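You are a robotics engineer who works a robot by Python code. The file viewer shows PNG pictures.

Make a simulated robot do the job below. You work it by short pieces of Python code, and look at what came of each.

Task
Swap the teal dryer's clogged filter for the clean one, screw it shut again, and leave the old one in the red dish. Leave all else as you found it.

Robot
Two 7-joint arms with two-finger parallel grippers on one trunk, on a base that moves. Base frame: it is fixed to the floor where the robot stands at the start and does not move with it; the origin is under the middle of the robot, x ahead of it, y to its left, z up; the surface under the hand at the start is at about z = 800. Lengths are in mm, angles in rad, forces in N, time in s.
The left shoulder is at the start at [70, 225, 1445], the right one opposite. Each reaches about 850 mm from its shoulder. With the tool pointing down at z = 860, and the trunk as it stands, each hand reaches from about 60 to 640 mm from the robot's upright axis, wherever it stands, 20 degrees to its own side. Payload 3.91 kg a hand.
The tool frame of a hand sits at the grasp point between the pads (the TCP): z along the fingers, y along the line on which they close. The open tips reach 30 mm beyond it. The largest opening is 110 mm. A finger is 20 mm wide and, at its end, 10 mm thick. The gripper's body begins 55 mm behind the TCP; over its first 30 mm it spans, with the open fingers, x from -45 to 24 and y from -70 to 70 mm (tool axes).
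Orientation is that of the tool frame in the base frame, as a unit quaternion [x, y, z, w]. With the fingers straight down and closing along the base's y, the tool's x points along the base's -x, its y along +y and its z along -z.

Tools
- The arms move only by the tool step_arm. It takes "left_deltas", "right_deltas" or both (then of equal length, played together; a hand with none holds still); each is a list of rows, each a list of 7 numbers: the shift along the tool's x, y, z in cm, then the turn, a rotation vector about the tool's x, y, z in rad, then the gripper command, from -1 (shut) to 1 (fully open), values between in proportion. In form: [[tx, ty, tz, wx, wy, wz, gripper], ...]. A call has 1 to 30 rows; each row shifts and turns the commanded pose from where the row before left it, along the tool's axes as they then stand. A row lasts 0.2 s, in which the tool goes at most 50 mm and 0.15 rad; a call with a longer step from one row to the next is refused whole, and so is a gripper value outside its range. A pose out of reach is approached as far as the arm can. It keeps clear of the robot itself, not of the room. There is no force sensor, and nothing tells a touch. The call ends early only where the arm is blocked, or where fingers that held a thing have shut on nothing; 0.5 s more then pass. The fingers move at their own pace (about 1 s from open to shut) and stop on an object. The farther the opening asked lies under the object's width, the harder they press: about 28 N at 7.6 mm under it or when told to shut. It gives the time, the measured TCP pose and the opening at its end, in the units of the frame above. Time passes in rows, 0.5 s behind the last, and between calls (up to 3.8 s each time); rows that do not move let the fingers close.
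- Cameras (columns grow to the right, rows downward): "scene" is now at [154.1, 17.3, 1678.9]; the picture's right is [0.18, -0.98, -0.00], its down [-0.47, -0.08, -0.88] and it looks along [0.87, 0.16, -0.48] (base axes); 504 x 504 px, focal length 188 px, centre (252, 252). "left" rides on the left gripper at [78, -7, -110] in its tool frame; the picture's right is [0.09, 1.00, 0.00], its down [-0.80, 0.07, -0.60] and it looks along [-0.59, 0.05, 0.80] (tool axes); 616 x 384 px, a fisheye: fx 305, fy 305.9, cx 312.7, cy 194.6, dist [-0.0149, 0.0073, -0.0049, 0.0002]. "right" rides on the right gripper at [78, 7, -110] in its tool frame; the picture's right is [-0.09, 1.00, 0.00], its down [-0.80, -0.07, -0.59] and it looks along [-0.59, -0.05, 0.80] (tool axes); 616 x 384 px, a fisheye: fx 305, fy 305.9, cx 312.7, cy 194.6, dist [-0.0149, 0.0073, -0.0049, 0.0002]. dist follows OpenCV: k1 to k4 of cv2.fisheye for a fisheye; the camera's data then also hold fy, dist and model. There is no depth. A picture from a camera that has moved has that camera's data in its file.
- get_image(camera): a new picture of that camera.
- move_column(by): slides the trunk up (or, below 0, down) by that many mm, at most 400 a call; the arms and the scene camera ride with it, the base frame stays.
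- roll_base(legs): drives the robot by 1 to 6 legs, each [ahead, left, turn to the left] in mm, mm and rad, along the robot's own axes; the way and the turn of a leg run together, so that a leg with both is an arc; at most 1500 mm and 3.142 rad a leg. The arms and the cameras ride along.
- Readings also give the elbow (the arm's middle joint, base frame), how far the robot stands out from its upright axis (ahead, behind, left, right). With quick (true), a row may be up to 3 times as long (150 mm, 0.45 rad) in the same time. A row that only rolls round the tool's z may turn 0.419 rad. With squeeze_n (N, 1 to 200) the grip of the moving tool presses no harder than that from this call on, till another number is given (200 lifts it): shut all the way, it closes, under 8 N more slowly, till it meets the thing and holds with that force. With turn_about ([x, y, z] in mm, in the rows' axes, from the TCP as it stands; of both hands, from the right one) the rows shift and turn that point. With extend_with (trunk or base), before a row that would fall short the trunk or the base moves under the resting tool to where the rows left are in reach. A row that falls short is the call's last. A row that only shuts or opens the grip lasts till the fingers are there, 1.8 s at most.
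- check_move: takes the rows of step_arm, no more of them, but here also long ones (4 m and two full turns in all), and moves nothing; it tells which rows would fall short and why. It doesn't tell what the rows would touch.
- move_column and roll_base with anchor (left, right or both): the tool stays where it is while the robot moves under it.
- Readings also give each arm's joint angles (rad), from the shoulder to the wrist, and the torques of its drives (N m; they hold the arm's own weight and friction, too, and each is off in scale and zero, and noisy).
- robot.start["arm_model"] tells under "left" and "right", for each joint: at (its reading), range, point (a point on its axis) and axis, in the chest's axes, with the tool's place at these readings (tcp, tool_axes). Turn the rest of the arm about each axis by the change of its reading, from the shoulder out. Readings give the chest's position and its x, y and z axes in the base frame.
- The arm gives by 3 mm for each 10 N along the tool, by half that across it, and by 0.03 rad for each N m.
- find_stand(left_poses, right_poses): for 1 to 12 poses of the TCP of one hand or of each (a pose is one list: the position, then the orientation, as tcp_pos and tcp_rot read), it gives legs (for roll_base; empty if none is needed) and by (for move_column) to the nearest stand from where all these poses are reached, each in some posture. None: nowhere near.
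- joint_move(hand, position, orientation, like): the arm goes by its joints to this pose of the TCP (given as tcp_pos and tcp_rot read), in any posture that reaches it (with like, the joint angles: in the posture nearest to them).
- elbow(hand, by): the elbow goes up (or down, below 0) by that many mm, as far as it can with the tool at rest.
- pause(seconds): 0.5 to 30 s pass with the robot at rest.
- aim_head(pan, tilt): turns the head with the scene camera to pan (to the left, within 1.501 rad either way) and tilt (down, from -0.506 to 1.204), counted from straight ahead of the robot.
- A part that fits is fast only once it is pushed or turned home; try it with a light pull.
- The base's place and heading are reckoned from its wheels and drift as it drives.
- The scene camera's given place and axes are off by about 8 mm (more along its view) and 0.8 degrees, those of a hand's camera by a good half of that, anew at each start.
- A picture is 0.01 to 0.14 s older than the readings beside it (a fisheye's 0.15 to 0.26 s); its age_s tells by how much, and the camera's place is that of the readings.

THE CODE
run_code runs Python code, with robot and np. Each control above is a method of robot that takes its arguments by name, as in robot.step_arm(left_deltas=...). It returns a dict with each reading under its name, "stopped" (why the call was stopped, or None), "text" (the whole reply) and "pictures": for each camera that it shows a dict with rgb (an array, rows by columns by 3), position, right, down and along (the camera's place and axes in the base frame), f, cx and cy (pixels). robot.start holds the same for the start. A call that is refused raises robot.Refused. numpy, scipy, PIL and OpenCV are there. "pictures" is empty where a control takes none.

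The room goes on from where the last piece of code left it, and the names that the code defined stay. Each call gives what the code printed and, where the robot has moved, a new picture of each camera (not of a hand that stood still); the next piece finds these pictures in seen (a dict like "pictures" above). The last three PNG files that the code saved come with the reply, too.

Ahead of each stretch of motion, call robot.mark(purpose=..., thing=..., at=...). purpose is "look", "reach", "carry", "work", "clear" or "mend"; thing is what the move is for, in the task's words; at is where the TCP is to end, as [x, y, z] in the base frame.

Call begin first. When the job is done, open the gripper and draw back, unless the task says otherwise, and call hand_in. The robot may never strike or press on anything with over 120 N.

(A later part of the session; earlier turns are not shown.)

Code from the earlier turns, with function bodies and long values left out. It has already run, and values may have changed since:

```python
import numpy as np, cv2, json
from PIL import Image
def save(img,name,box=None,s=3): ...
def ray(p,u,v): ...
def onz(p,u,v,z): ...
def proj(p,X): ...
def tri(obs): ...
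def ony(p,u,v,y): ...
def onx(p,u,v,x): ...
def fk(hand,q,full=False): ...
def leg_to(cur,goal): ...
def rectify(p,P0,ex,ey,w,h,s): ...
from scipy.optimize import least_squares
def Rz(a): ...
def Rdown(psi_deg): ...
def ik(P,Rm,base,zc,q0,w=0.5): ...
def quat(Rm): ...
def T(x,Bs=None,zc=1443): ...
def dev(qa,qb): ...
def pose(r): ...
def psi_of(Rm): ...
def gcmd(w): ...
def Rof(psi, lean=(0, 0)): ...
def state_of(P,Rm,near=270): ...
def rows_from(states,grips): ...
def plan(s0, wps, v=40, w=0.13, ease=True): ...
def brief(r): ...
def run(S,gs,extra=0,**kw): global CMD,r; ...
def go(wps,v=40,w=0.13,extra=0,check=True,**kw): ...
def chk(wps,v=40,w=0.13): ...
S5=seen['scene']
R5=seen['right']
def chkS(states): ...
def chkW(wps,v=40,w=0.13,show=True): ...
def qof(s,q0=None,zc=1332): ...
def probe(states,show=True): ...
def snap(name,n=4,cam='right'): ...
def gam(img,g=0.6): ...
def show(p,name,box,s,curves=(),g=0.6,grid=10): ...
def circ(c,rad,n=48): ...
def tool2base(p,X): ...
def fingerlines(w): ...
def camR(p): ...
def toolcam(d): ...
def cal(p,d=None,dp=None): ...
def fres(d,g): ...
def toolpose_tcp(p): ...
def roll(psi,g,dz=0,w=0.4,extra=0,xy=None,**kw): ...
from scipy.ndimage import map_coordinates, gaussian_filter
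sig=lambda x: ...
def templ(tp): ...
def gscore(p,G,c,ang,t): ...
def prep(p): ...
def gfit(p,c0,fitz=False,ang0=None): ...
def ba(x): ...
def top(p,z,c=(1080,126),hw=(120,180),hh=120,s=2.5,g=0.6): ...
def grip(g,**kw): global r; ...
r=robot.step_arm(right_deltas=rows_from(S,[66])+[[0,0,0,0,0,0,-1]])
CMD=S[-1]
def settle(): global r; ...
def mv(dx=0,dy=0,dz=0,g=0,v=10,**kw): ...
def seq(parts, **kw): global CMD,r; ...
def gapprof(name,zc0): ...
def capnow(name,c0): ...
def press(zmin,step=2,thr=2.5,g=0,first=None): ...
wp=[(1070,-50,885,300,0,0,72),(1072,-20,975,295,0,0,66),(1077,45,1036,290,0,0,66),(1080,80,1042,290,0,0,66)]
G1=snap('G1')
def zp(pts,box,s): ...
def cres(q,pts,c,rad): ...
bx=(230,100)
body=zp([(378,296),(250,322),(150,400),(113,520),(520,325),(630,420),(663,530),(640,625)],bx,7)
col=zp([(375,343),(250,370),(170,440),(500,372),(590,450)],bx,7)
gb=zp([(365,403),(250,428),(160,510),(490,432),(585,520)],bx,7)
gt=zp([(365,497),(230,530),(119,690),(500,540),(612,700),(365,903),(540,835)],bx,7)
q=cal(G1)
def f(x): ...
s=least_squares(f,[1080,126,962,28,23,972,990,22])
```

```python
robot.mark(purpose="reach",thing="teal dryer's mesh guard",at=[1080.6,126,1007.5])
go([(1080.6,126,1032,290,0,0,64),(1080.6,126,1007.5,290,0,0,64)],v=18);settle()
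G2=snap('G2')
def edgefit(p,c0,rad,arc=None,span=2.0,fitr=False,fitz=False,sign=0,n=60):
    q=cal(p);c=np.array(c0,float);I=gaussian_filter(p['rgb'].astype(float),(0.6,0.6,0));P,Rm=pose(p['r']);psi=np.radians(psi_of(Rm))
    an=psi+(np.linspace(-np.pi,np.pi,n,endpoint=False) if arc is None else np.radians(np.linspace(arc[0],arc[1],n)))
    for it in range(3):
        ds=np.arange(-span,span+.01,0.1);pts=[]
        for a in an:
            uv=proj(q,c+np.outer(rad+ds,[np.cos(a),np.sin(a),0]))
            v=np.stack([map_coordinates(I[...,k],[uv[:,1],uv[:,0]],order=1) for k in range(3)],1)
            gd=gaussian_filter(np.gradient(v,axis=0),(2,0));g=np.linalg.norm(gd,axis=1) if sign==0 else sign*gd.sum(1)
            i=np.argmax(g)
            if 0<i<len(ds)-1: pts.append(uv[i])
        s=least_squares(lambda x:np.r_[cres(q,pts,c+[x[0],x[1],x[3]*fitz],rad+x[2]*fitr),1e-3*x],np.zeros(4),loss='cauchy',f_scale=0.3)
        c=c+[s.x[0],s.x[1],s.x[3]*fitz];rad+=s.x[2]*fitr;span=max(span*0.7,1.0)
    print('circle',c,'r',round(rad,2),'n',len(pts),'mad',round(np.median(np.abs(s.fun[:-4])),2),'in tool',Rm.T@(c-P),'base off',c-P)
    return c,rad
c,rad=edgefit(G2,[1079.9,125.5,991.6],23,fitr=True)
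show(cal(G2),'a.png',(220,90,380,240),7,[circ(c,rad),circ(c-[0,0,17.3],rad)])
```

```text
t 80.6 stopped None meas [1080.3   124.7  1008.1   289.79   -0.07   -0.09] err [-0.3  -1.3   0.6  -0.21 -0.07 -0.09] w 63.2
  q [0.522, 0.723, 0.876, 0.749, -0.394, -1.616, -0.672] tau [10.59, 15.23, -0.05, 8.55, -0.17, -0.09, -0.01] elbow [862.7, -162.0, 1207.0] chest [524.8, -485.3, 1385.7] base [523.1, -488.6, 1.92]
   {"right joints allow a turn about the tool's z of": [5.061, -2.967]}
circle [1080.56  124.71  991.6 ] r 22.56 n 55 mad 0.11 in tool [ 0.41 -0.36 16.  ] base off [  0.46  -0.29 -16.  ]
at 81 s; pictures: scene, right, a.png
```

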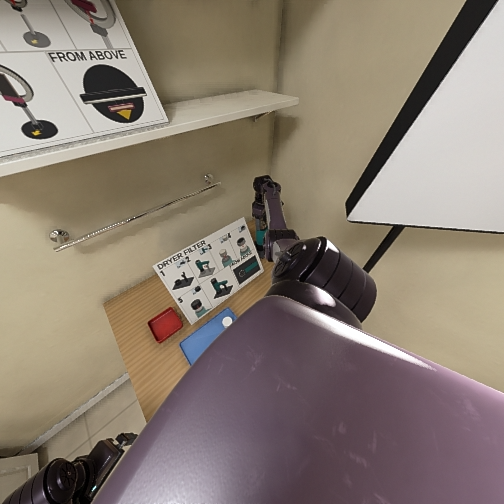

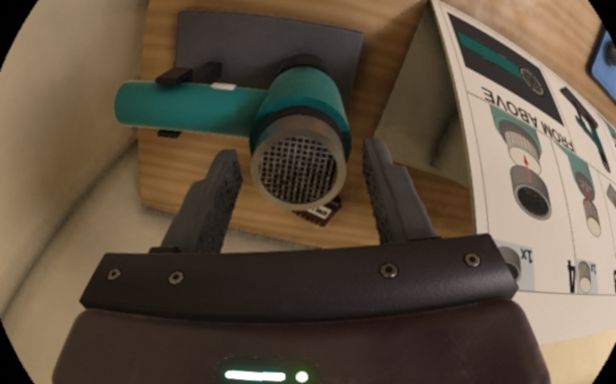

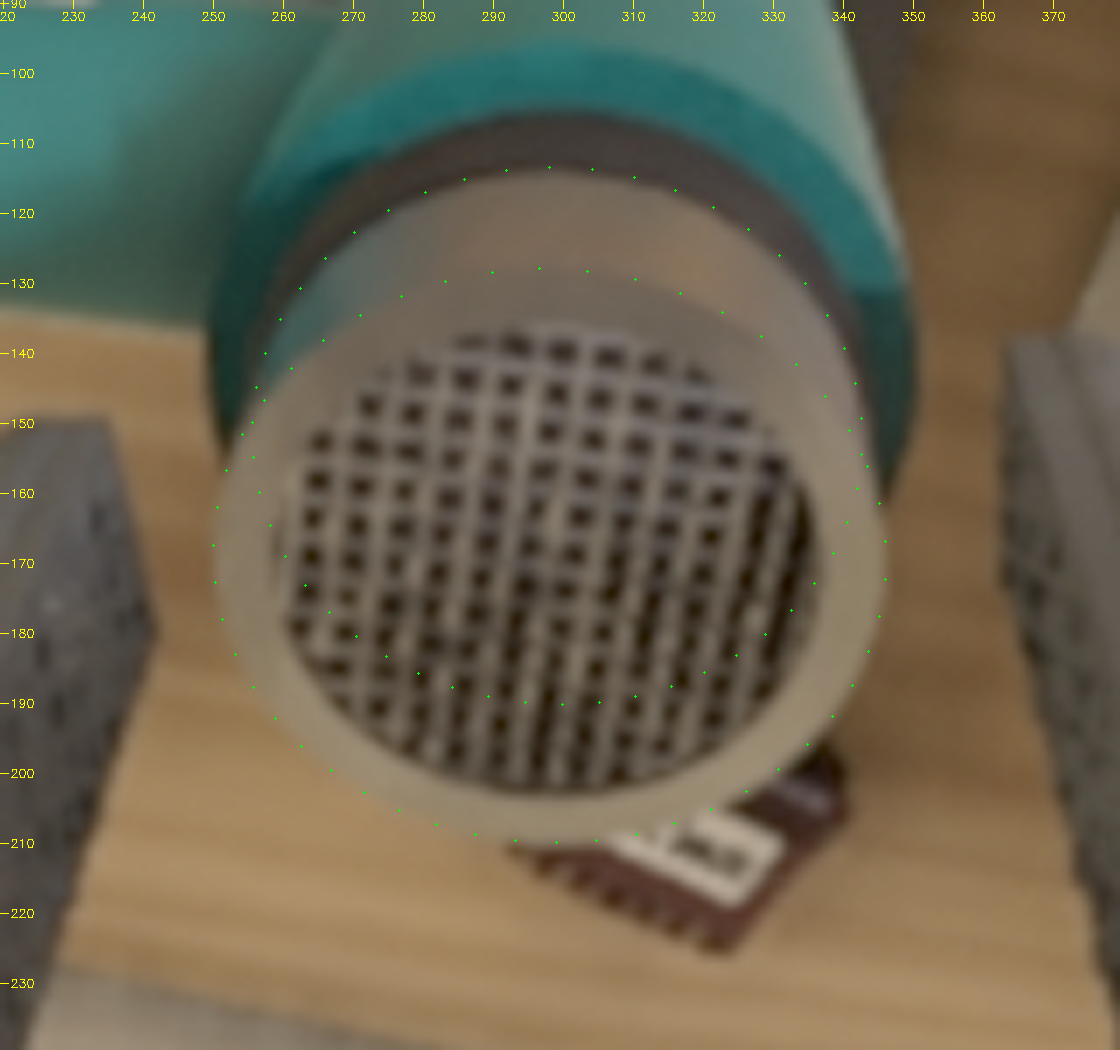

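```python
robot.mark(purpose="carry",thing="teal dryer's mesh guard",at=[1080.6,126,1033.5])
grip(0,squeeze_n=16)
G3=snap('G3');GUARDREF=CMD.copy()
mv(dz=26,v=8)
G4=snap('G4')
P=pose(r)[0];c,rad=edgefit(G4,P-[0,0,16.3],22.6,fitr=True)
show(cal(G4),'a.png',(220,60,380,220),7,[circ(c,rad),circ([1080,125,963.2],28.5)])
```

```text
t 83.9 stopped None meas [1080.1   125.2  1008.1   289.79    0.07    0.09] err [-0.5  -0.8   0.6  -0.21  0.07  0.09] w 44.3
  q [0.522, 0.723, 0.878, 0.75, -0.394, -1.613, -0.672] tau [11.4, 15.44, -0.36, 8.46, -0.1, -0.06, -0.01] elbow [862.7, -162.0, 1207.0] chest [524.8, -485.3, 1385.6] base [523.1, -488.6, 1.92]
   {"right joints allow a turn about the tool's z of": [5.061, -2.967]}
t 85.9 stopped None meas [1079.2   125.3  1034.3   289.79   -0.09    0.07] err [-1.4  -0.7   0.8  -0.21 -0.09  0.07] w 44.3
  q [0.536, 0.714, 0.899, 0.82, -0.412, -1.691, -0.667] tau [10.95, 15.27, -0.15, 8.76, -0.16, -0.12, -0.06] elbow [865.5, -161.1, 1204.1] chest [524.8, -485.3, 1385.6] base [523.1, -488.6, 1.92]
   {"right joints allow a turn about the tool's z of": [0.349, -3.142]}
circle [1079.24  125.14 1018.  ] r 22.57 n 58 mad 0.15 in tool [ 0.19 -0.   16.3 ] base off [  0.04  -0.16 -16.3 ]
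at 86 s; pictures: scene, right, a.png
```

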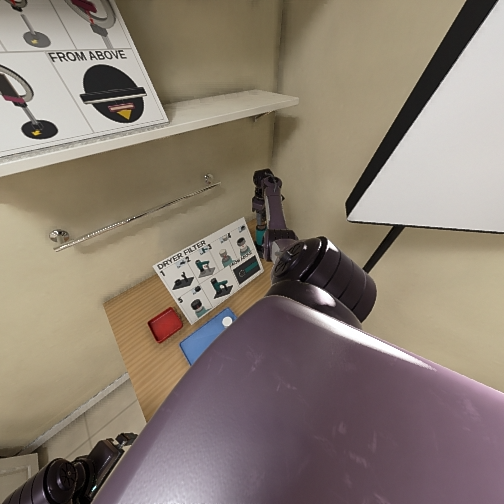

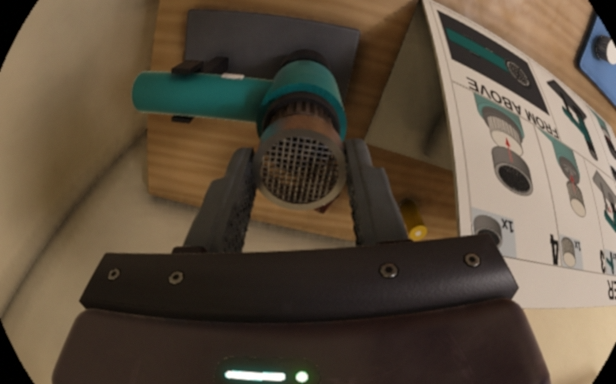

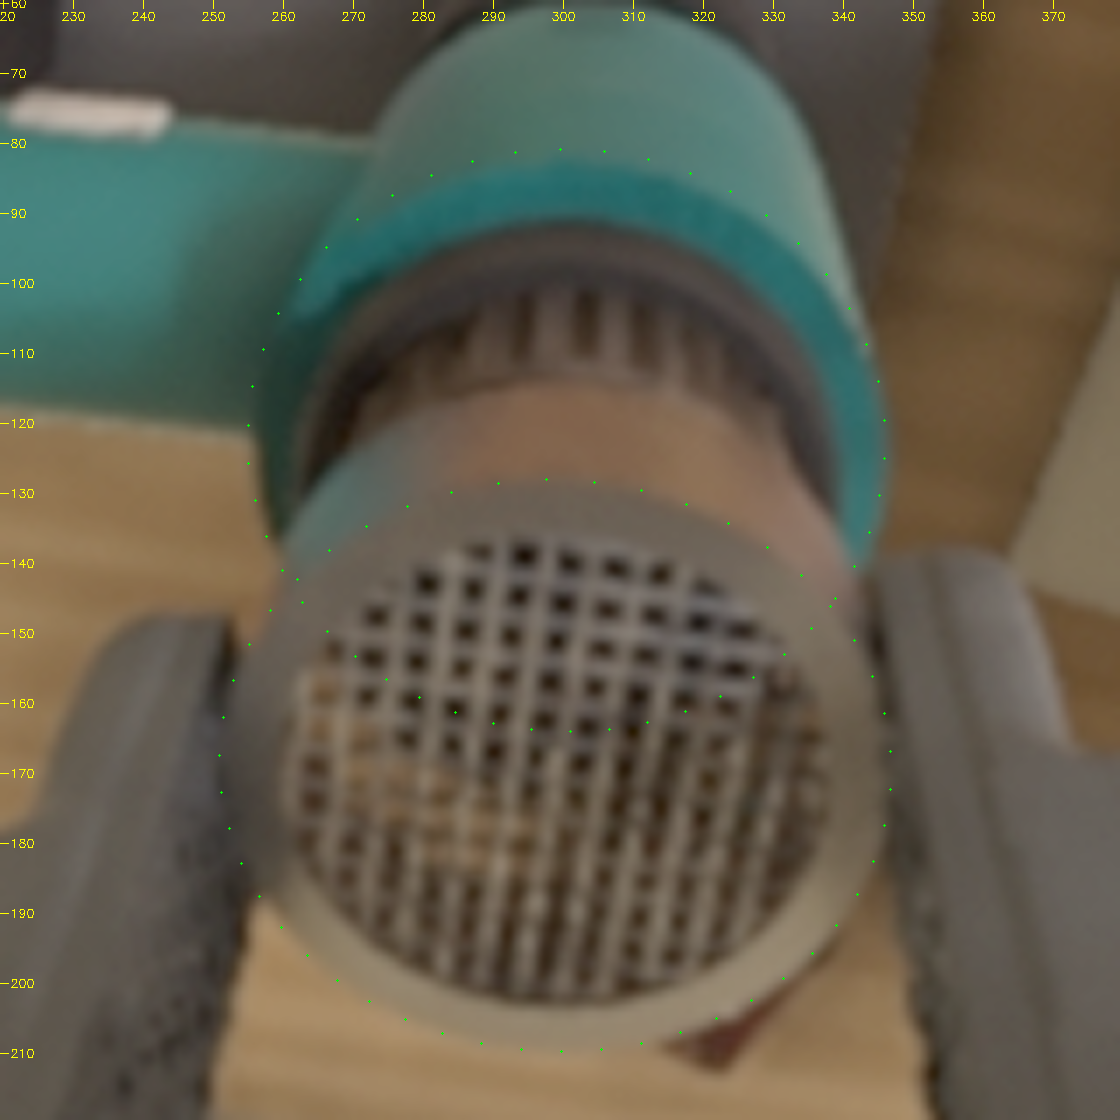

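```python
robot.mark(purpose="carry",thing="teal dryer's mesh guard",at=[970,-70,833])
wp=[(1072,55,1035,290,0,0,0),(1022,-32,950,290,0,0,0),(972,-69,870,290,0,0,0),(970,-70,843,290,0,0,0)]
chkW(wp)
seq([('go',wp,38,0.14),('go',[(970,-70,830.5,290,0,0,0)],5,0.14)])
press(827)
```

```text
every row is in reach
t 89.0 stopped None meas [969.   -71.2  833.5  289.79   0.07   0.09] err [-1.   -1.2   3.   -0.21  0.07  0.09] w 44.3
  q [-0.045, 0.063, 1.143, 1.415, -0.522, -1.435, -0.621] tau [4.04, 7.78, -0.26, 6.14, -0.09, -0.07, -0.04] elbow [745.8, -338.1, 1087.1] chest [522.9, -486.2, 1386.0] base [523.1, -488.6, 1.92]
   {"right joints allow a turn about the tool's z of": [6.283, -4.363]}
at 89 s; pictures: scene, right
```

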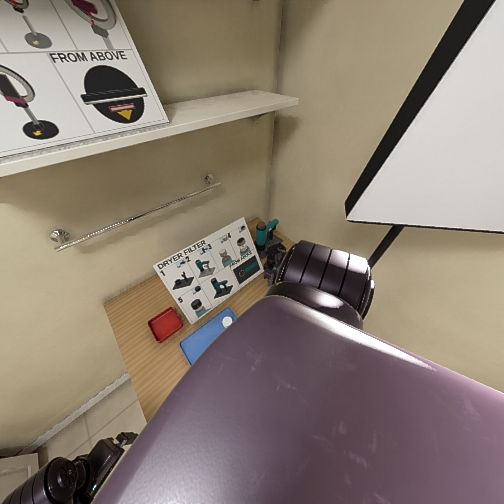

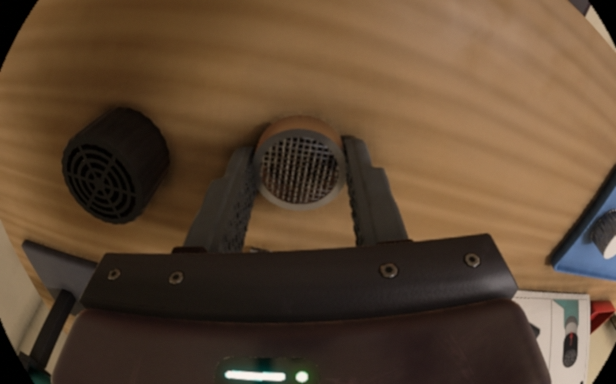

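```python
robot.mark(purpose="clear",thing="teal dryer's mesh guard",at=[970,-70,870])
seq([('go',[(970,-70,832.5,290,0,0,60)],5,0.14),('grip',60)])
GUARDPARK=CMD.copy()
G5=snap('G5');P=pose(r)[0];GPc,rad=edgefit(G5,P-[0,0,16.3],22.6,fitr=True)
robot.mark(purpose="reach",thing="clogged filter",at=[1080.6,126,1033])
wp=[(971,-69,872,290,0,0,60),(1022,-32,960,290,0,0,54),(1072,55,1037,290,0,0,54),(1080,95,1038,290,0,0,54)]
go(wp);settle()
F1=snap('F1');show(cal(F1),'a.png',(230,100,360,230),8)
```

```text
t 89.7 stopped None meas [968.9  -70.7  833.4  289.79   0.    -0.  ] err [-1.1  -0.7   0.9  -0.21  0.   -0.  ] w 60.4
  q [-0.045, 0.061, 1.143, 1.417, -0.522, -1.436, -0.621] tau [3.78, 8.89, 0.21, 8.29, -0.15, -0.08, 0.0] elbow [745.8, -338.1, 1087.1] chest [523.2, -486.6, 1386.2] base [523.1, -488.6, 1.92]
   {"right joints allow a turn about the tool's z of": [6.283, -4.363]}
circle [968.85 -70.88 817.1 ] r 22.65 n 58 mad 0.1 in tool [ 0.15  0.11 16.3 ] base off [ -0.05  -0.18 -16.3 ]
t 92.2 stopped None meas [1080.     93.8  1038.5   289.63   -0.07   -0.09] err [ 0.   -1.2   0.5  -0.37 -0.07 -0.09] w 55.1
  q [0.452, 0.635, 1.016, 1.002, -0.45, -1.78, -0.684] tau [9.74, 15.07, -0.7, 8.37, -0.19, 0.05, -0.04] elbow [852.4, -174.1, 1180.6] chest [524.1, -485.8, 1385.6] base [523.1, -488.6, 1.918]
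   {"right joints allow a turn about the tool's z of": [0.175, -3.316]}
at 93 s; pictures: scene, right, a.png
```

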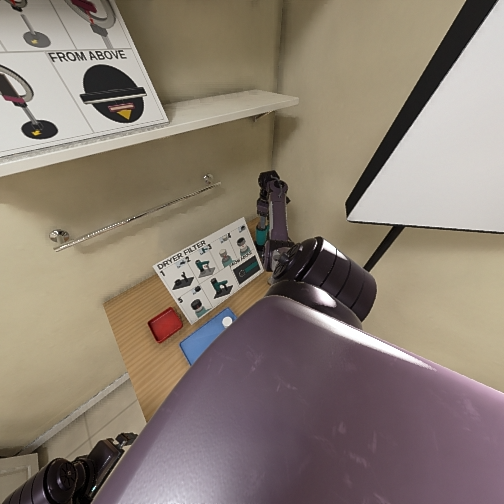

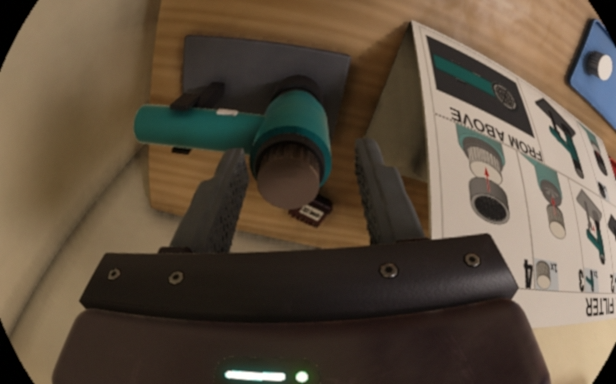

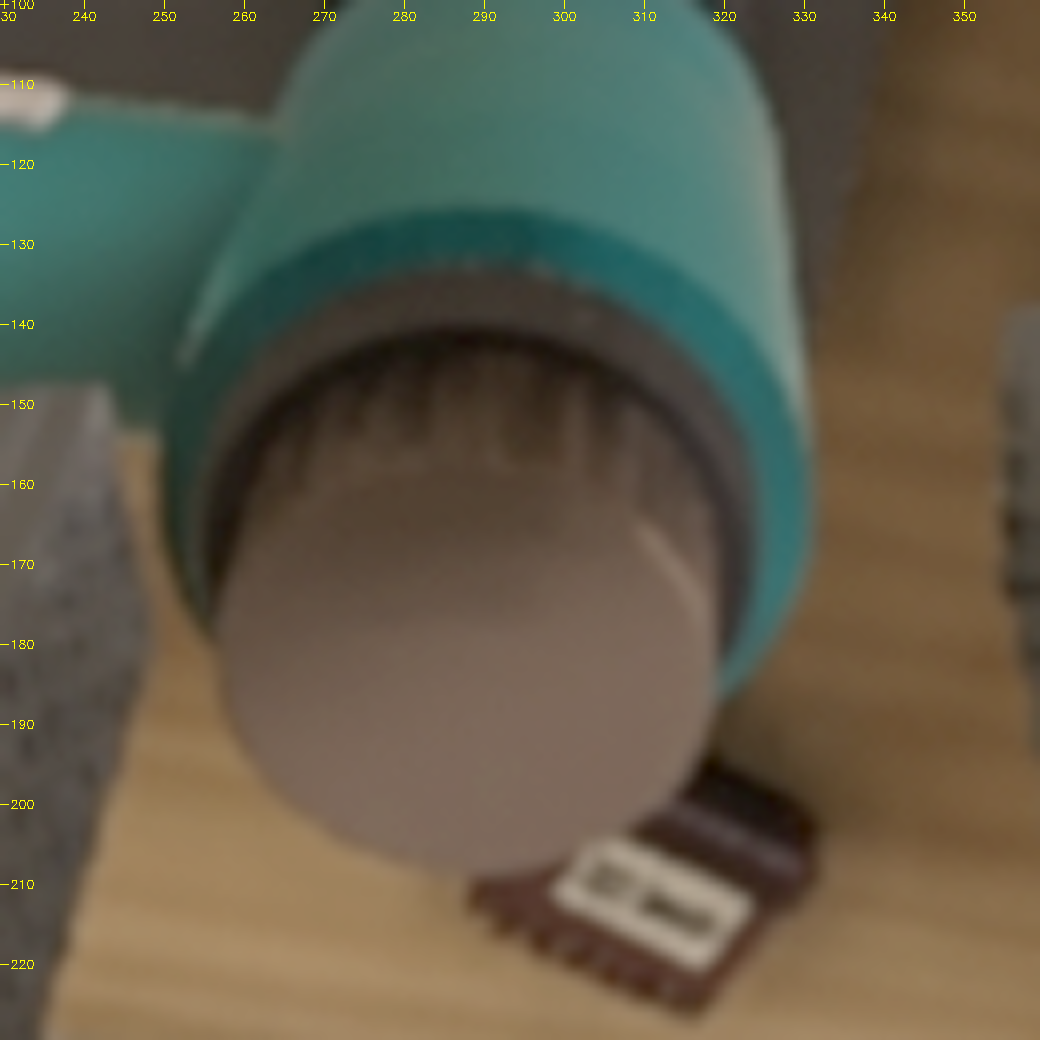

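```python
cb,rb=edgefit(F1,[1080,125.3,963.2],28.3,arc=(-100,100),fitr=True,span=1.5)
for z in (987,989,991): c,rad=edgefit(F1,[1080,125.3,z],19,arc=(85,275),fitr=True)
# clean filter from the pictures taken at this stand
print('clean',tri([(cal(R5),256,40),(cal(G1),599,75),(cal(F1),604,66.5)]))
for z in (825,828,831): edgefit(R5,onz(cal(R5),256,40,z),19,fitr=True,sign=-1)
robot.mark(purpose="reach",thing="clogged filter",at=[1080.6,126,1006.5])
go([(1080.6,126,1029,290,0,0,54),(1080.6,126,1006.5,290,0,0,54)],v=18);settle()
F2=snap('F2')
c,rad=edgefit(F2,[1080,125.3,989],19,arc=(85,275),fitr=True)
cb,rb=edgefit(F2,[1080,125.3,963.2],28.3,arc=(-90,90),fitr=True,span=1.5)
show(cal(F2),'a.png',(220,80,380,230),7,[circ(c,rad),circ(cb,rb)])
```

```text
circle [1080.54  124.46  963.2 ] r 28.15 n 57 mad 0.09 in tool [-28.62 -11.07  74.75] base off [  0.64  30.56 -74.8 ]
circle [1080.4   125.36  987.  ] r 19.63 n 57 mad 0.13 in tool [-29.49 -11.2   50.95] base off [  0.5   31.46 -51.  ]
circle [1080.58  124.    989.  ] r 19.38 n 56 mad 0.12 in tool [-28.15 -10.91  48.95] base off [  0.68  30.1  -49.  ]
circle [1080.76  122.63  991.  ] r 19.12 n 56 mad 0.13 in tool [-26.79 -10.62  46.95] base off [  0.86  28.73 -47.  ]
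clean (array([681.76, -85.85, 828.13]), [1.1, 1.0, 2.0])
circle [682.23 -82.87 825.  ] r 20.1 n 60 mad 0.1 in tool [ 52.33 -27.39 105.31] base off [  31.63  -16.87 -115.3 ]
circle [681.89 -84.15 828.  ] r 19.8 n 60 mad 0.1 in tool [ 52.69 -26.79 102.11] base off [  31.29  -18.15 -112.3 ]
circle [681.54 -85.43 831.  ] r 19.49 n 60 mad 0.1 in tool [ 53.04 -26.19  98.9 ] base off [  30.94  -19.43 -109.3 ]
t 94.1 stopped None meas [1081.    125.4  1008.8   289.79   -0.07   -0.09] err [ 0.4  -0.6   2.3  -0.21 -0.07 -0.09] w 55.1
  q [0.52, 0.721, 0.88, 0.752, -0.391, -1.616, -0.675] tau [10.71, 14.94, -0.17, 8.62, -0.17, -0.14, 0.0] elbow [865.0, -164.3, 1206.5] chest [524.3, -485.6, 1385.7] base [523.1, -488.6, 1.92]
   {"right joints allow a turn about the tool's z of": [5.061, -2.967]}
circle [1081.05  125.42  989.  ] r 19.28 n 54 mad 0.12 in tool [-0.18 -0.25 19.8 ] base off [  0.15   0.22 -19.8 ]
circle [1081.12  125.94  963.2 ] r 28.27 n 54 mad 0.1 in tool [-0.68 -0.53 45.6 ] base off [  0.22   0.74 -45.6 ]
at 95 s; pictures: scene, right, a.png
```

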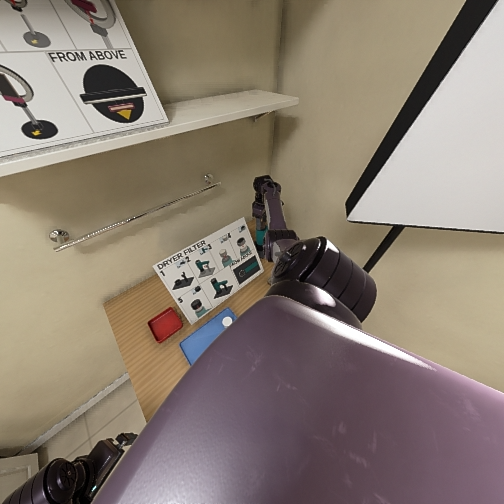

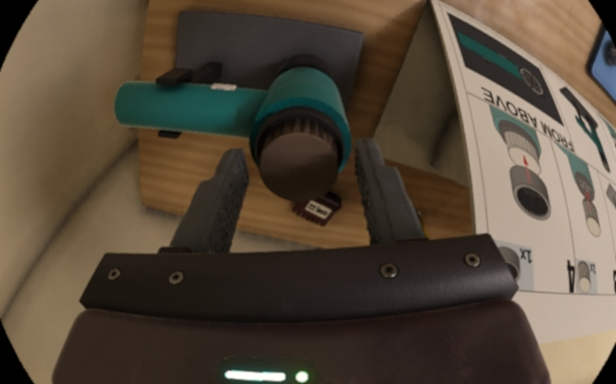

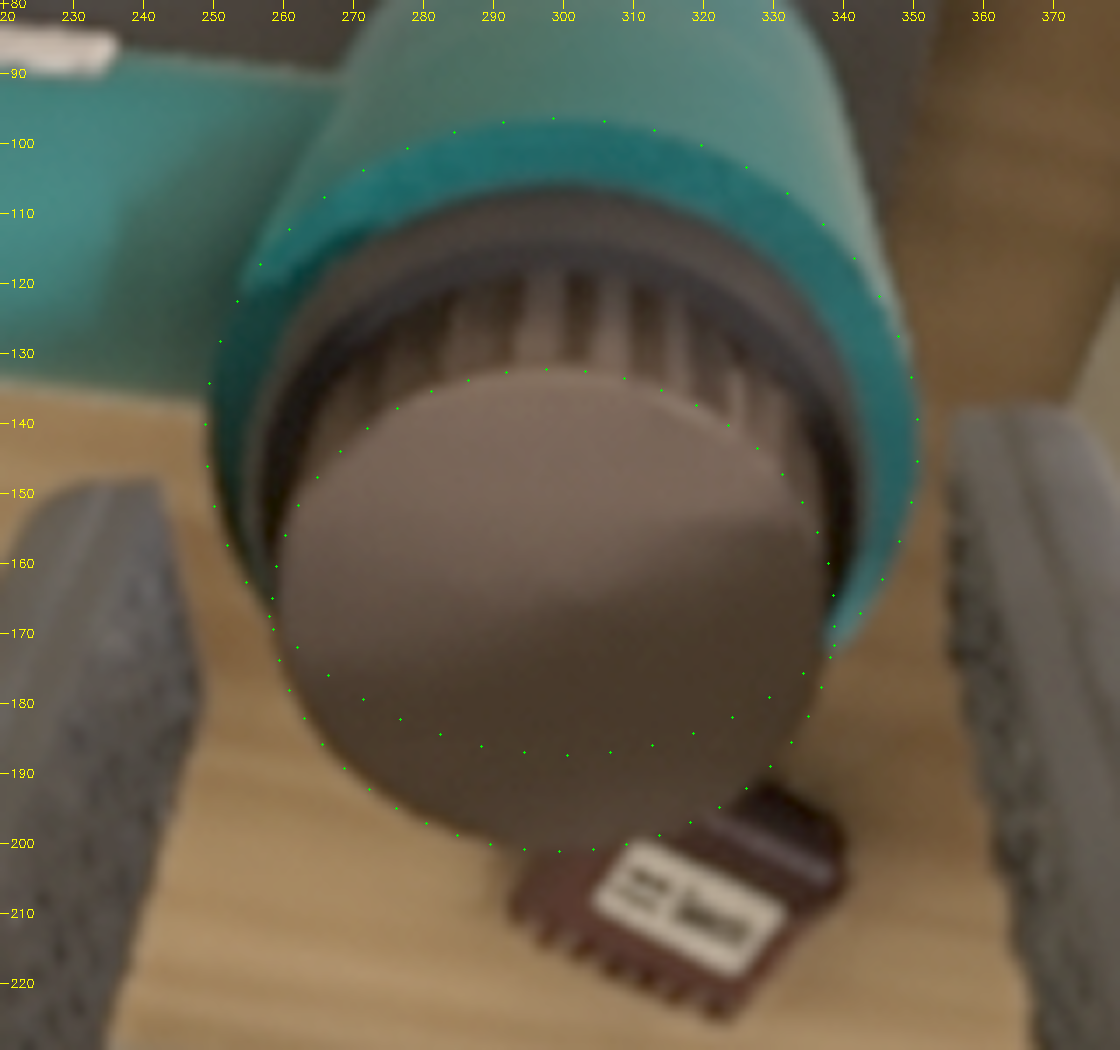

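```python
robot.mark(purpose="carry",thing="clogged filter",at=[1080.6,126,1032.5])
grip(0,squeeze_n=14)
F3=snap('F3');FILTREF=CMD.copy()
mv(dz=26,v=8)
F4=snap('F4')
P=pose(r)[0];c,rad=edgefit(F4,P-[0,0,20],19.3,fitr=True)
cb,rb=edgefit(F4,[1080.5,125.3,963.2],28.2,arc=(-100,100),fitr=True,span=1.5)
show(cal(F4),'a.png',(220,60,380,220),7,[circ(c,rad),circ(cb,rb)])
print('dish S5',[onz(S5,u,v,822) for u,v in[(141,317),(166,301),(180,319),(155,339)]], 'card',onz(cal(R5),380,141,800),onz(S5,190,321,800))
wp=[(1070,50,1032,288,0,0,0),(990,-55,950,280,0,0,0),(860,-85,900,262,0,0,0),(680,-90,895,228,0,0,0),(540,-50,897,200,0,0,0),(489,35,900,187,0,0,0),(486,75,895,185,0,0,0)]
chkW(wp,w=0.14)
```

```text
t 96.0 stopped None meas [1080.9   125.3  1008.6   289.79    0.09   -0.07] err [ 0.3  -0.7   2.1  -0.21  0.09 -0.07] w 38.1
  q [0.52, 0.721, 0.876, 0.75, -0.391, -1.614, -0.674] tau [11.1, 15.18, -0.45, 8.15, -0.04, 0.01, 0.03] elbow [866.6, -163.2, 1204.9] chest [524.2, -486.0, 1385.7] base [523.1, -488.6, 1.92]
   {"right joints allow a turn about the tool's z of": [5.061, -2.967]}
t 97.4 stopped None meas [1080.9   125.8  1034.3   289.79    0.09   -0.07] err [ 0.3  -0.2   1.8  -0.21  0.09 -0.07] w 38.1
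  q [0.536, 0.717, 0.894, 0.813, -0.407, -1.686, -0.67] tau [11.71, 15.81, -0.67, 8.01, 0.01, 0.01, -0.05] elbow [864.3, -163.8, 1208.1] chest [524.2, -485.7, 1385.7] base [523.1, -488.6, 1.92]
   {"right joints allow a turn about the tool's z of": [0.349, -2.967]}
circle [1080.66  125.96 1014.3 ] r 19.42 n 51 mad 0.14 in tool [-0.26  0.2  20.  ] base off [ -0.24   0.16 -20.  ]
circle [1080.69  126.68  963.2 ] r 28.57 n 52 mad 0.09 in tool [-1.02 -0.02 71.1 ] base off [ -0.21   0.88 -71.1 ]
dish S5 [array([447.86, 126.04, 822.  ]), array([549.07, 123.16, 822.  ]), array([554.01,  16.91, 822.  ]), array([452.72,  12.14, 822.  ])] card [561.97  18.4  800.  ] [578.48  -4.71 800.  ]
   every row is in reach
at 97 s; pictures: scene, right, a.png
```

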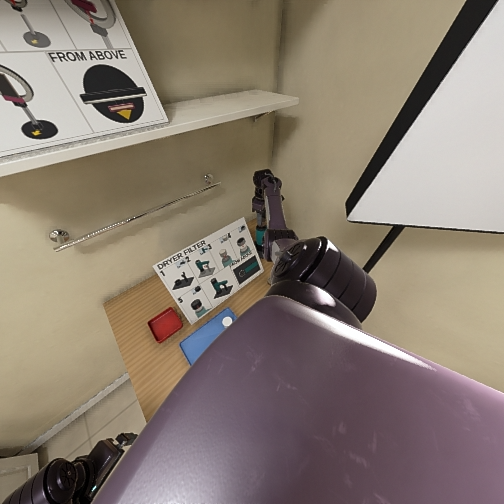

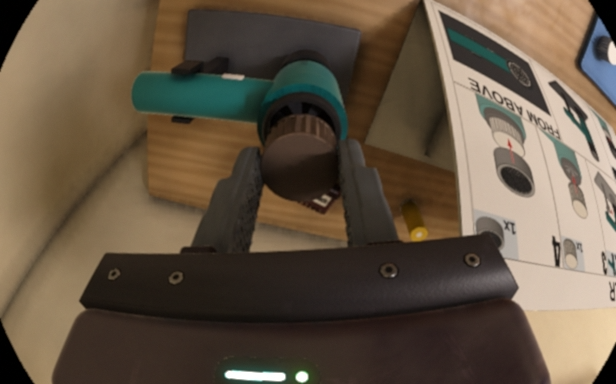

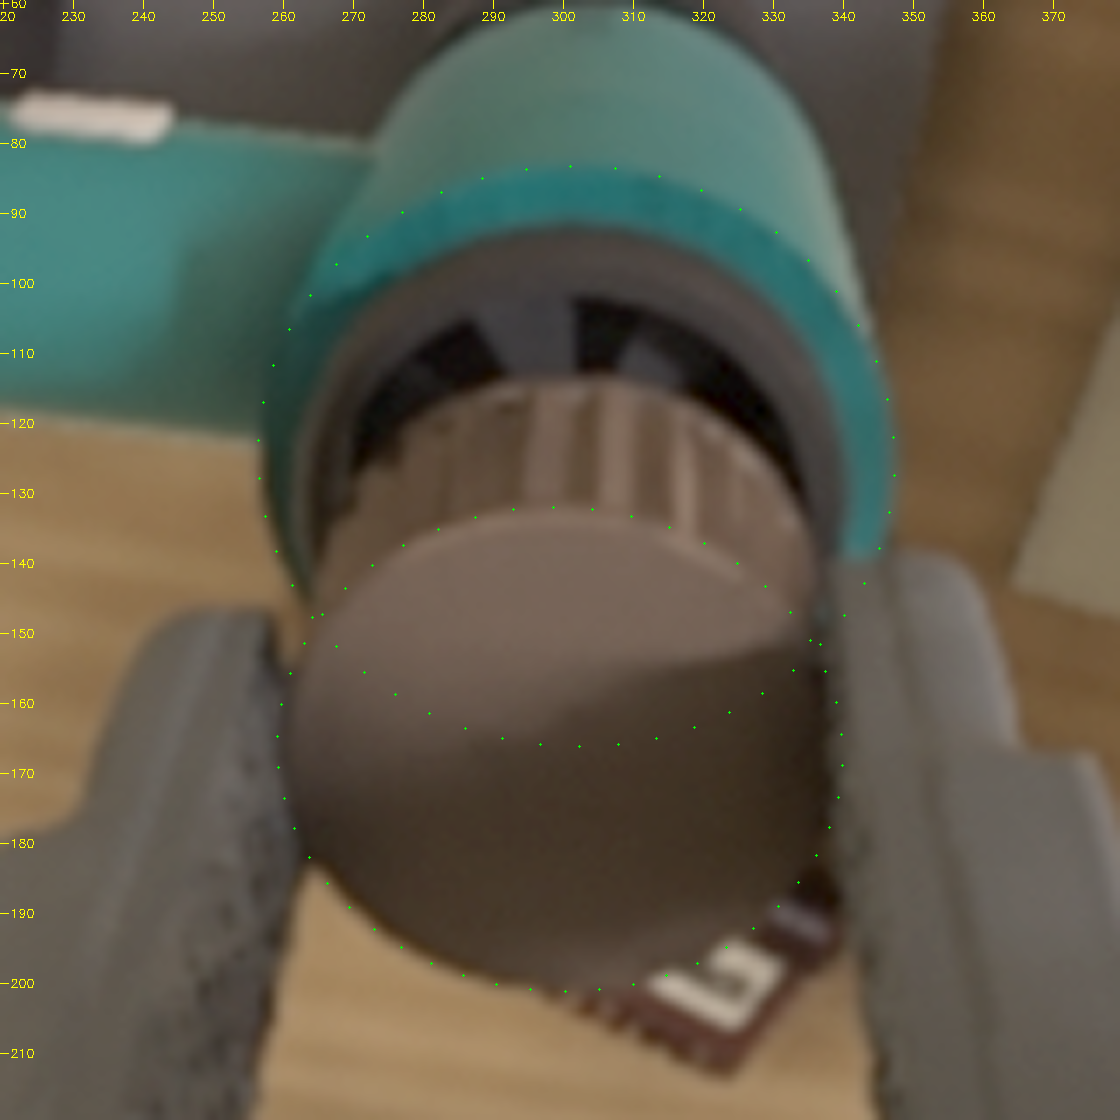

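```python
robot.mark(purpose="carry",thing="clogged filter to the red dish",at=[486,85,848])
wp=[(1070,50,1032,288,0,0,0),(990,-55,950,280,0,0,0),(860,-85,906,262,0,0,0),(680,-90,903,228,0,0,0),(540,-50,903,200,0,0,0),(489,35,900,187,0,0,0),(486,80,892,185,0,0,0)]
chkW(wp,w=0.14);go(wp,v=42,w=0.14);settle()
H1=snap('H1')
Image.fromarray(np.hstack([top(H1,z,c=(486,85),hw=(100,100),hh=100,s=3) for z in (803,825)])).save('a.png')
```

```text
every row is in reach
t 103.5 stopped None meas [484.8   80.   893.1  185.04  -0.1   -0.23] err [-1.2   0.    1.1   0.04 -0.1  -0.23] w 38.1
  q [0.401, -0.126, -0.182, 1.114, 0.773, -1.513, 1.278] tau [15.94, -2.35, -0.7, 7.62, -0.17, 0.09, -0.01] elbow [626.0, -236.8, 1118.4] chest [521.0, -485.9, 1385.9] base [523.1, -488.6, 1.92]
   {"right joints allow a turn about the tool's z of": [0.349, -6.283]}
at 104 s; pictures: scene, right, a.png
```

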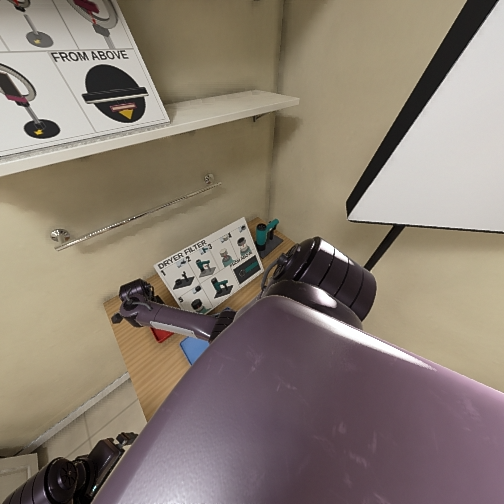

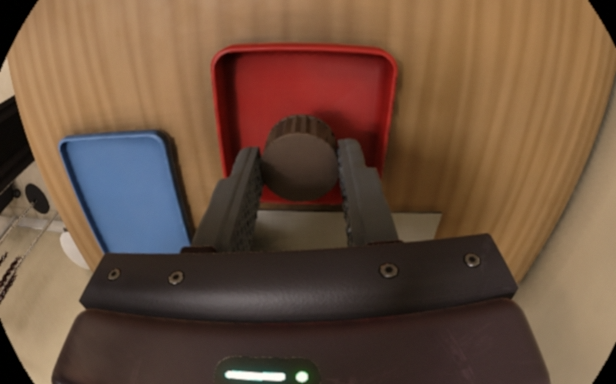

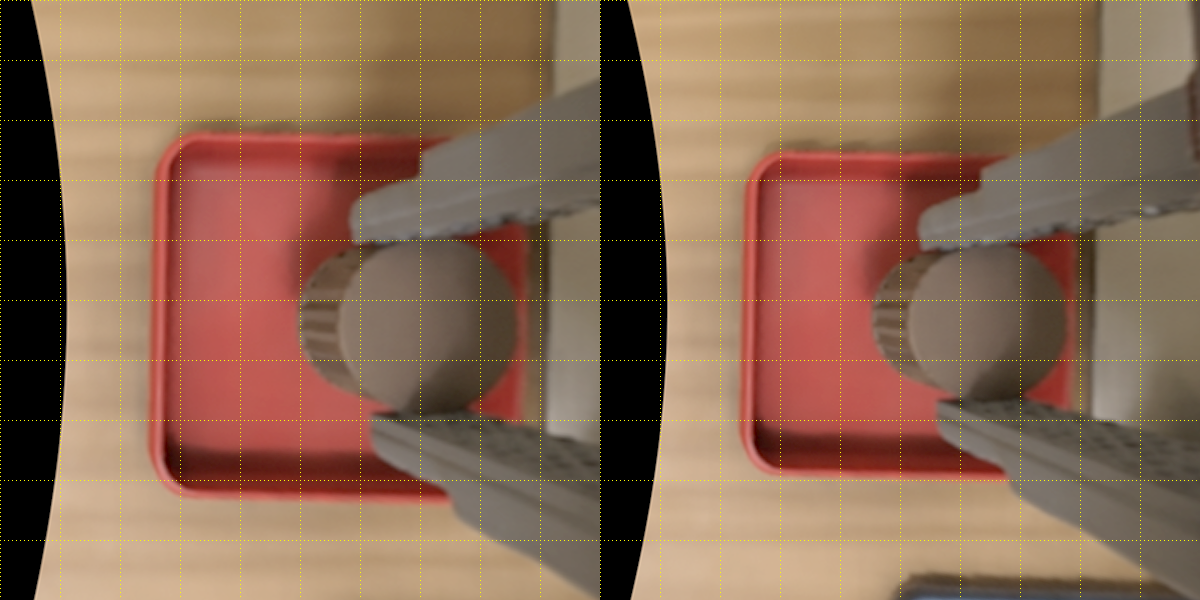

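```python
seq([('go',[(487,80,858,185,0,0,0)],20,0.14),('go',[(487,80,846,185,0,0,0)],5,0.14)])
press(838)
```

```text
t 105.8 stopped None meas [486.2   80.5  850.6  185.04  -0.01   0.11] err [-0.8   0.5   4.6   0.04 -0.01  0.11] w 38.1
  q [0.405, -0.154, -0.086, 0.986, 0.571, -1.37, 1.41] tau [11.82, -2.1, -1.54, 5.55, -0.16, 0.27, 0.04] elbow [616.1, -235.2, 1123.5] chest [520.9, -487.0, 1386.4] base [523.1, -488.6, 1.918]
   {"right joints allow a turn about the tool's z of": [0.0, -6.283]}
at 106 s; pictures: scene, right
```

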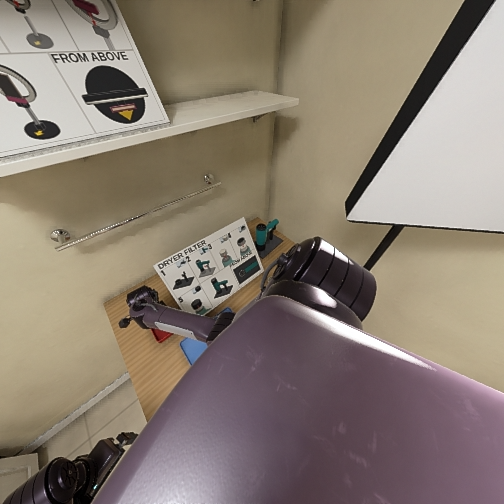

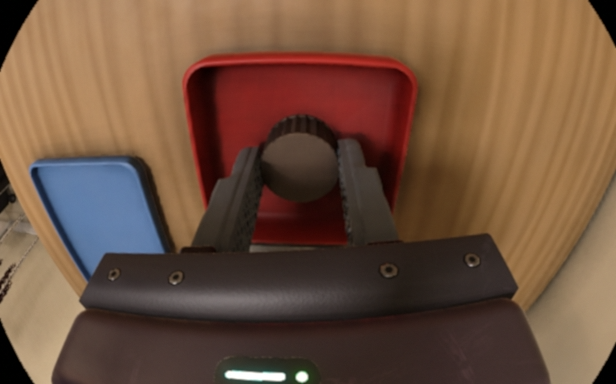

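```python
robot.mark(purpose="clear",thing="clogged filter in the red dish",at=[487,80,885])
seq([('go',[(487,80,849,185,0,0,54)],5,0.14),('grip',54),('go',[(487,80,884,185,0,0,54)],20,0.14)])
H2=snap('H2')
robot.mark(purpose="reach",thing="clean filter",at=[682.5,-84.5,850])
wp=[(492,20,892,190,0,0,54),(570,-70,890,225,0,0,54),(660,-85,882,265,0,0,54),(682.5,-84.5,872,278,0,0,54)]
chkW(wp,w=0.14);go(wp,v=40,w=0.14);settle()
N1=snap('N1')
for z in (827,830,833): c,rad=edgefit(N1,[681.7,-85,z],19.4,fitr=True,sign=-1,span=3)
show(cal(N1),'a.png',(220,70,380,220),7,[circ(c,rad)],g=1);save(H2['rgb'],'b.png',None,1.5)
```

```text
t 107.2 stopped None meas [486.1   79.8  884.9  185.04  -0.01   0.11] err [-0.9  -0.2   0.9   0.04 -0.01  0.11] w 54.3
  q [0.382, -0.117, -0.168, 1.119, 0.642, -1.494, 1.391] tau [15.87, -2.66, -1.16, 7.85, -0.08, -0.05, 0.03] elbow [631.3, -237.0, 1117.9] chest [521.1, -485.2, 1385.7] base [523.1, -488.6, 1.92]
   {"right joints allow a turn about the tool's z of": [0.524, -6.283]}
   every row is in reach
t 111.2 stopped None meas [681.6  -82.2  872.9  277.87   0.15   0.17] err [-0.9   2.3   0.9  -0.13  0.15  0.17] w 54.3
  q [-0.382, -0.091, 0.229, 1.915, -0.019, -1.517, -0.016] tau [4.36, 1.7, -0.56, 8.14, -0.13, -0.14, 0.01] elbow [722.2, -440.6, 1100.0] chest [522.2, -487.7, 1386.5] base [523.1, -488.6, 1.92]
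   {"right joints allow a turn about the tool's z of": [4.189, -4.189]}
circle [681.87 -85.98 827.  ] r 19.87 n 60 mad 0.12 in tool [ 3.91  0.29 45.99] base off [  0.37  -3.78 -46.  ]
circle [681.83 -87.44 830.  ] r 19.47 n 60 mad 0.13 in tool [ 5.35  0.52 42.98] base off [  0.33  -5.24 -43.  ]
circle [681.79 -88.9  833.  ] r 19.07 n 60 mad 0.12 in tool [ 6.78  0.75 39.98] base off [  0.29  -6.7  -40.  ]
at 112 s; pictures: scene, right, a.png, b.png
```

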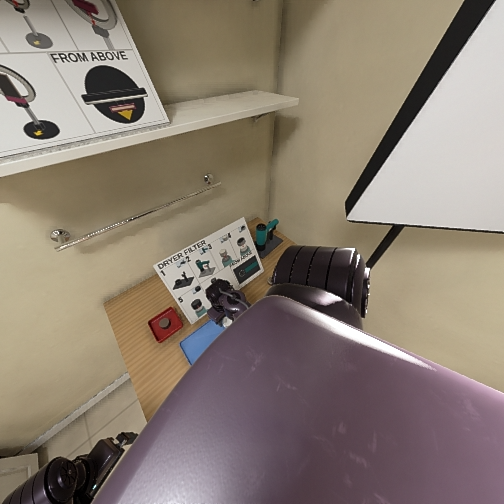

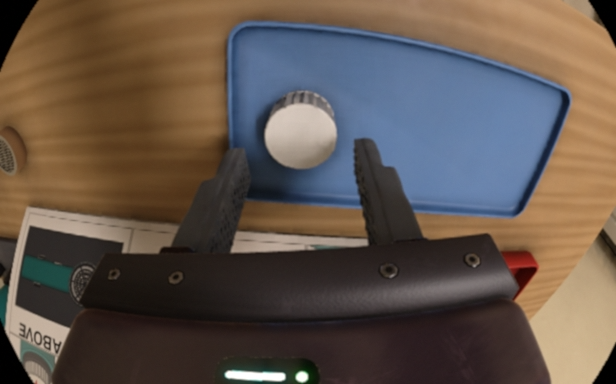

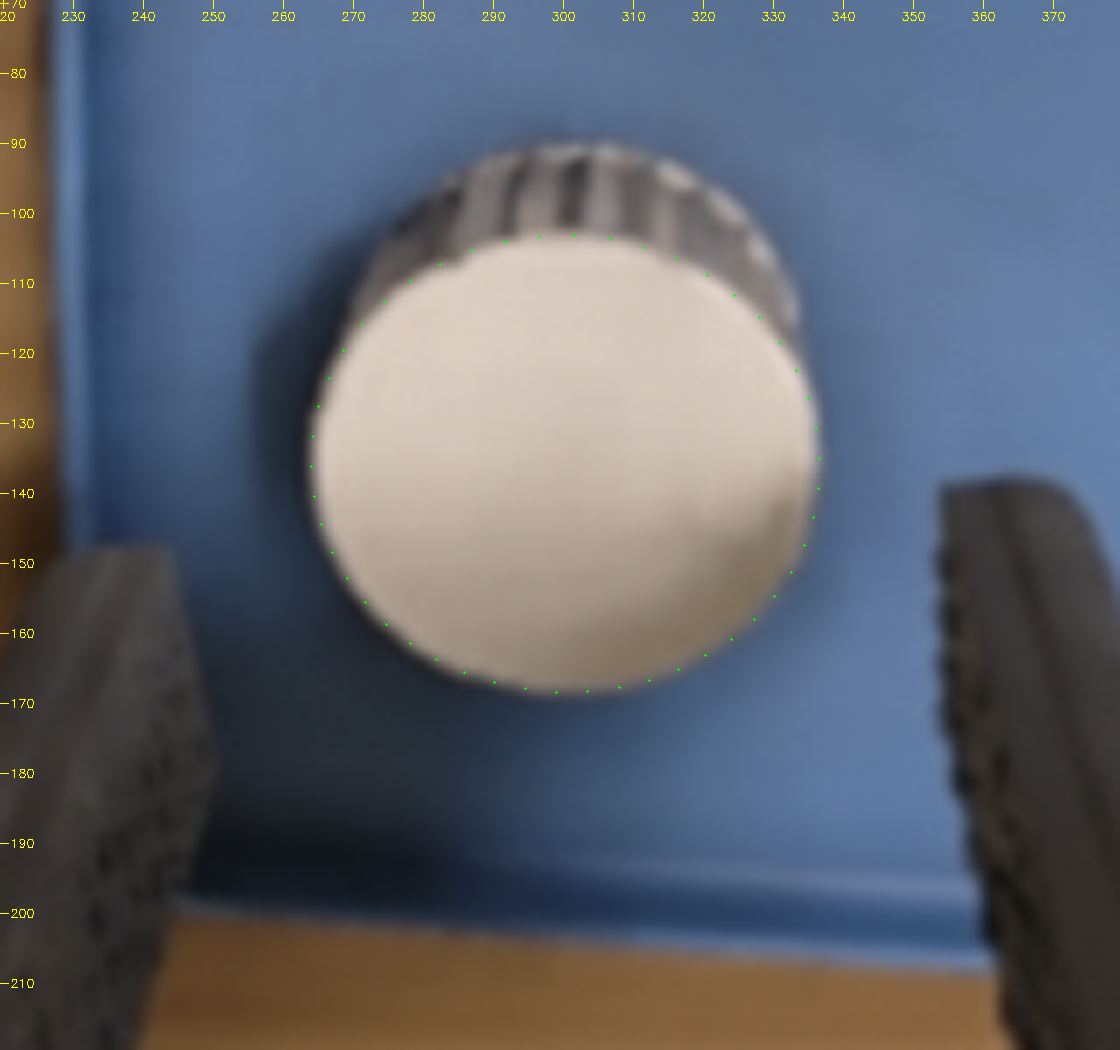

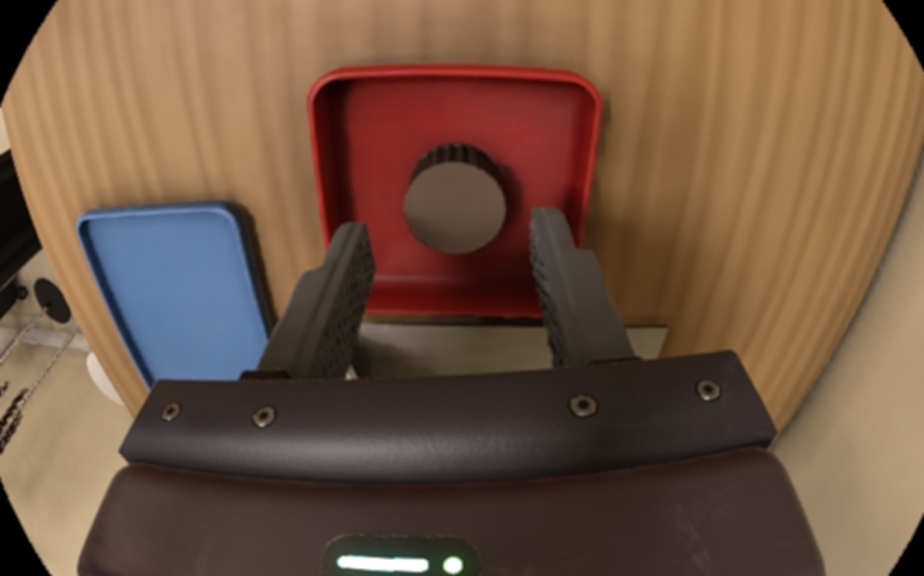

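```python
go([(682.8,-89.2,849.5,278,0,0,54)],v=12);settle()
N2=snap('N2');P=pose(r)[0]
for dz in (18,20,22): c,rad=edgefit(N2,P-[0,0,dz],19.4,fitr=True,sign=-1,span=3)
```

```text
t 112.7 stopped None meas [682.1  -87.8  849.6  277.87   0.16   0.01] err [-0.7   1.4   0.1  -0.13  0.16  0.01] w 54.3
  q [-0.387, -0.089, 0.225, 1.854, -0.017, -1.454, -0.014] tau [4.47, 1.63, -0.37, 8.56, -0.11, -0.05, -0.02] elbow [719.7, -442.9, 1101.3] chest [522.2, -487.6, 1386.5] base [523.1, -488.6, 1.92]
   {"right joints allow a turn about the tool's z of": [2.094, -5.061]}
circle [681.2  -90.65 833.1 ] r 19.09 n 56 mad 0.11 in tool [ 2.1   0.24 17.99] base off [  0.1   -2.05 -18.  ]
circle [681.2  -89.42 831.1 ] r 19.39 n 56 mad 0.12 in tool [ 0.88  0.07 20.  ] base off [  0.1   -0.82 -20.  ]
circle [681.25 -88.19 829.1 ] r 19.7 n 55 mad 0.13 in tool [-0.33 -0.14 22.  ] base off [  0.15   0.41 -22.  ]
at 113 s; pictures: scene, right
```

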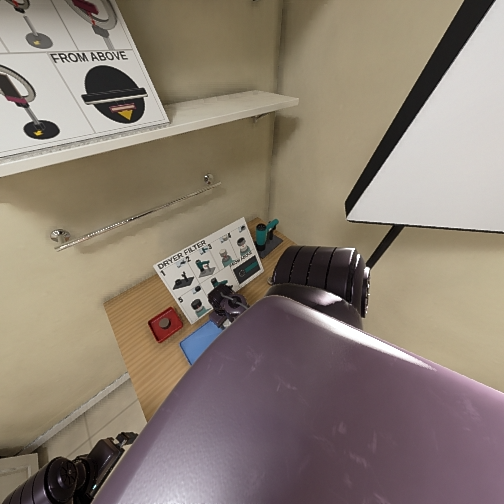

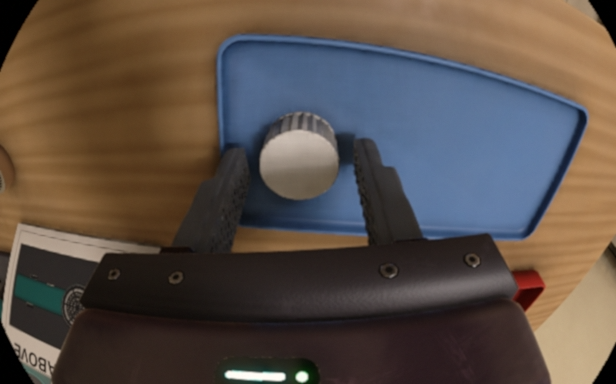

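```python
robot.mark(purpose="carry",thing="clean filter into the teal dryer",at=[1080.3,127,1007])
grip(0,squeeze_n=14)
wp=[(684,-89,885,280,0,0,0),(850,-80,915,290,0,0,0),(1010,-40,965,290,0,0,0),(1072,55,1035,290,0,0,0),(1080.3,127,1032.5,290,0,0,0)]
chkW(wp,w=0.14);go(wp,v=40,w=0.14);settle()
N3=snap('N3');P=pose(N3['r'])[0]
c,rad=edgefit(N3,P-[0,0,20],19.4,fitr=True,sign=-1,span=3)
cb,rb=edgefit(N3,[1080.5,126,963.2],28.4,arc=(-100,100),fitr=True,span=1.5)
show(cal(N3),'a.png',(220,60,380,220),7,[circ(c,rad),circ(cb,rb)])
```

```text
t 114.5 stopped None meas [680.6  -88.3  851.   278.03   0.32   0.02] err [-2.2   0.9   1.5   0.03  0.32  0.02] w 37.9
  q [-0.386, -0.087, 0.222, 1.854, -0.016, -1.457, -0.012] tau [3.59, 1.53, -0.59, 8.7, -0.01, -0.1, 0.0] elbow [725.6, -443.7, 1101.3] chest [522.2, -487.5, 1386.5] base [523.1, -488.6, 1.92]
   {"right joints allow a turn about the tool's z of": [2.094, -5.061]}
   every row is in reach
t 119.2 stopped None meas [1079.    128.3  1032.7   290.11    0.07    0.09] err [-1.3   1.3   0.2   0.11  0.07  0.09] w 37.9
  q [0.538, 0.684, 0.812, 0.85, 0.026, -1.688, -1.035] tau [11.36, 14.91, -0.41, 8.81, 0.0, -0.07, 0.0] elbow [853.3, -159.9, 1200.0] chest [523.3, -484.1, 1385.6] base [523.1, -488.6, 1.92]
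   {"right joints allow a turn about the tool's z of": [0.873, -2.967]}
circle [1078.9   127.85 1012.8 ] r 19.42 n 46 mad 0.24 in tool [ 0.38  0.38 20.  ] base off [ -0.2   -0.45 -20.  ]
circle [1080.34  126.28  963.2 ] r 28.43 n 55 mad 0.1 in tool [ 2.4  -0.35 69.6 ] base off [  1.24  -2.02 -69.6 ]
at 120 s; pictures: scene, right, a.png
```

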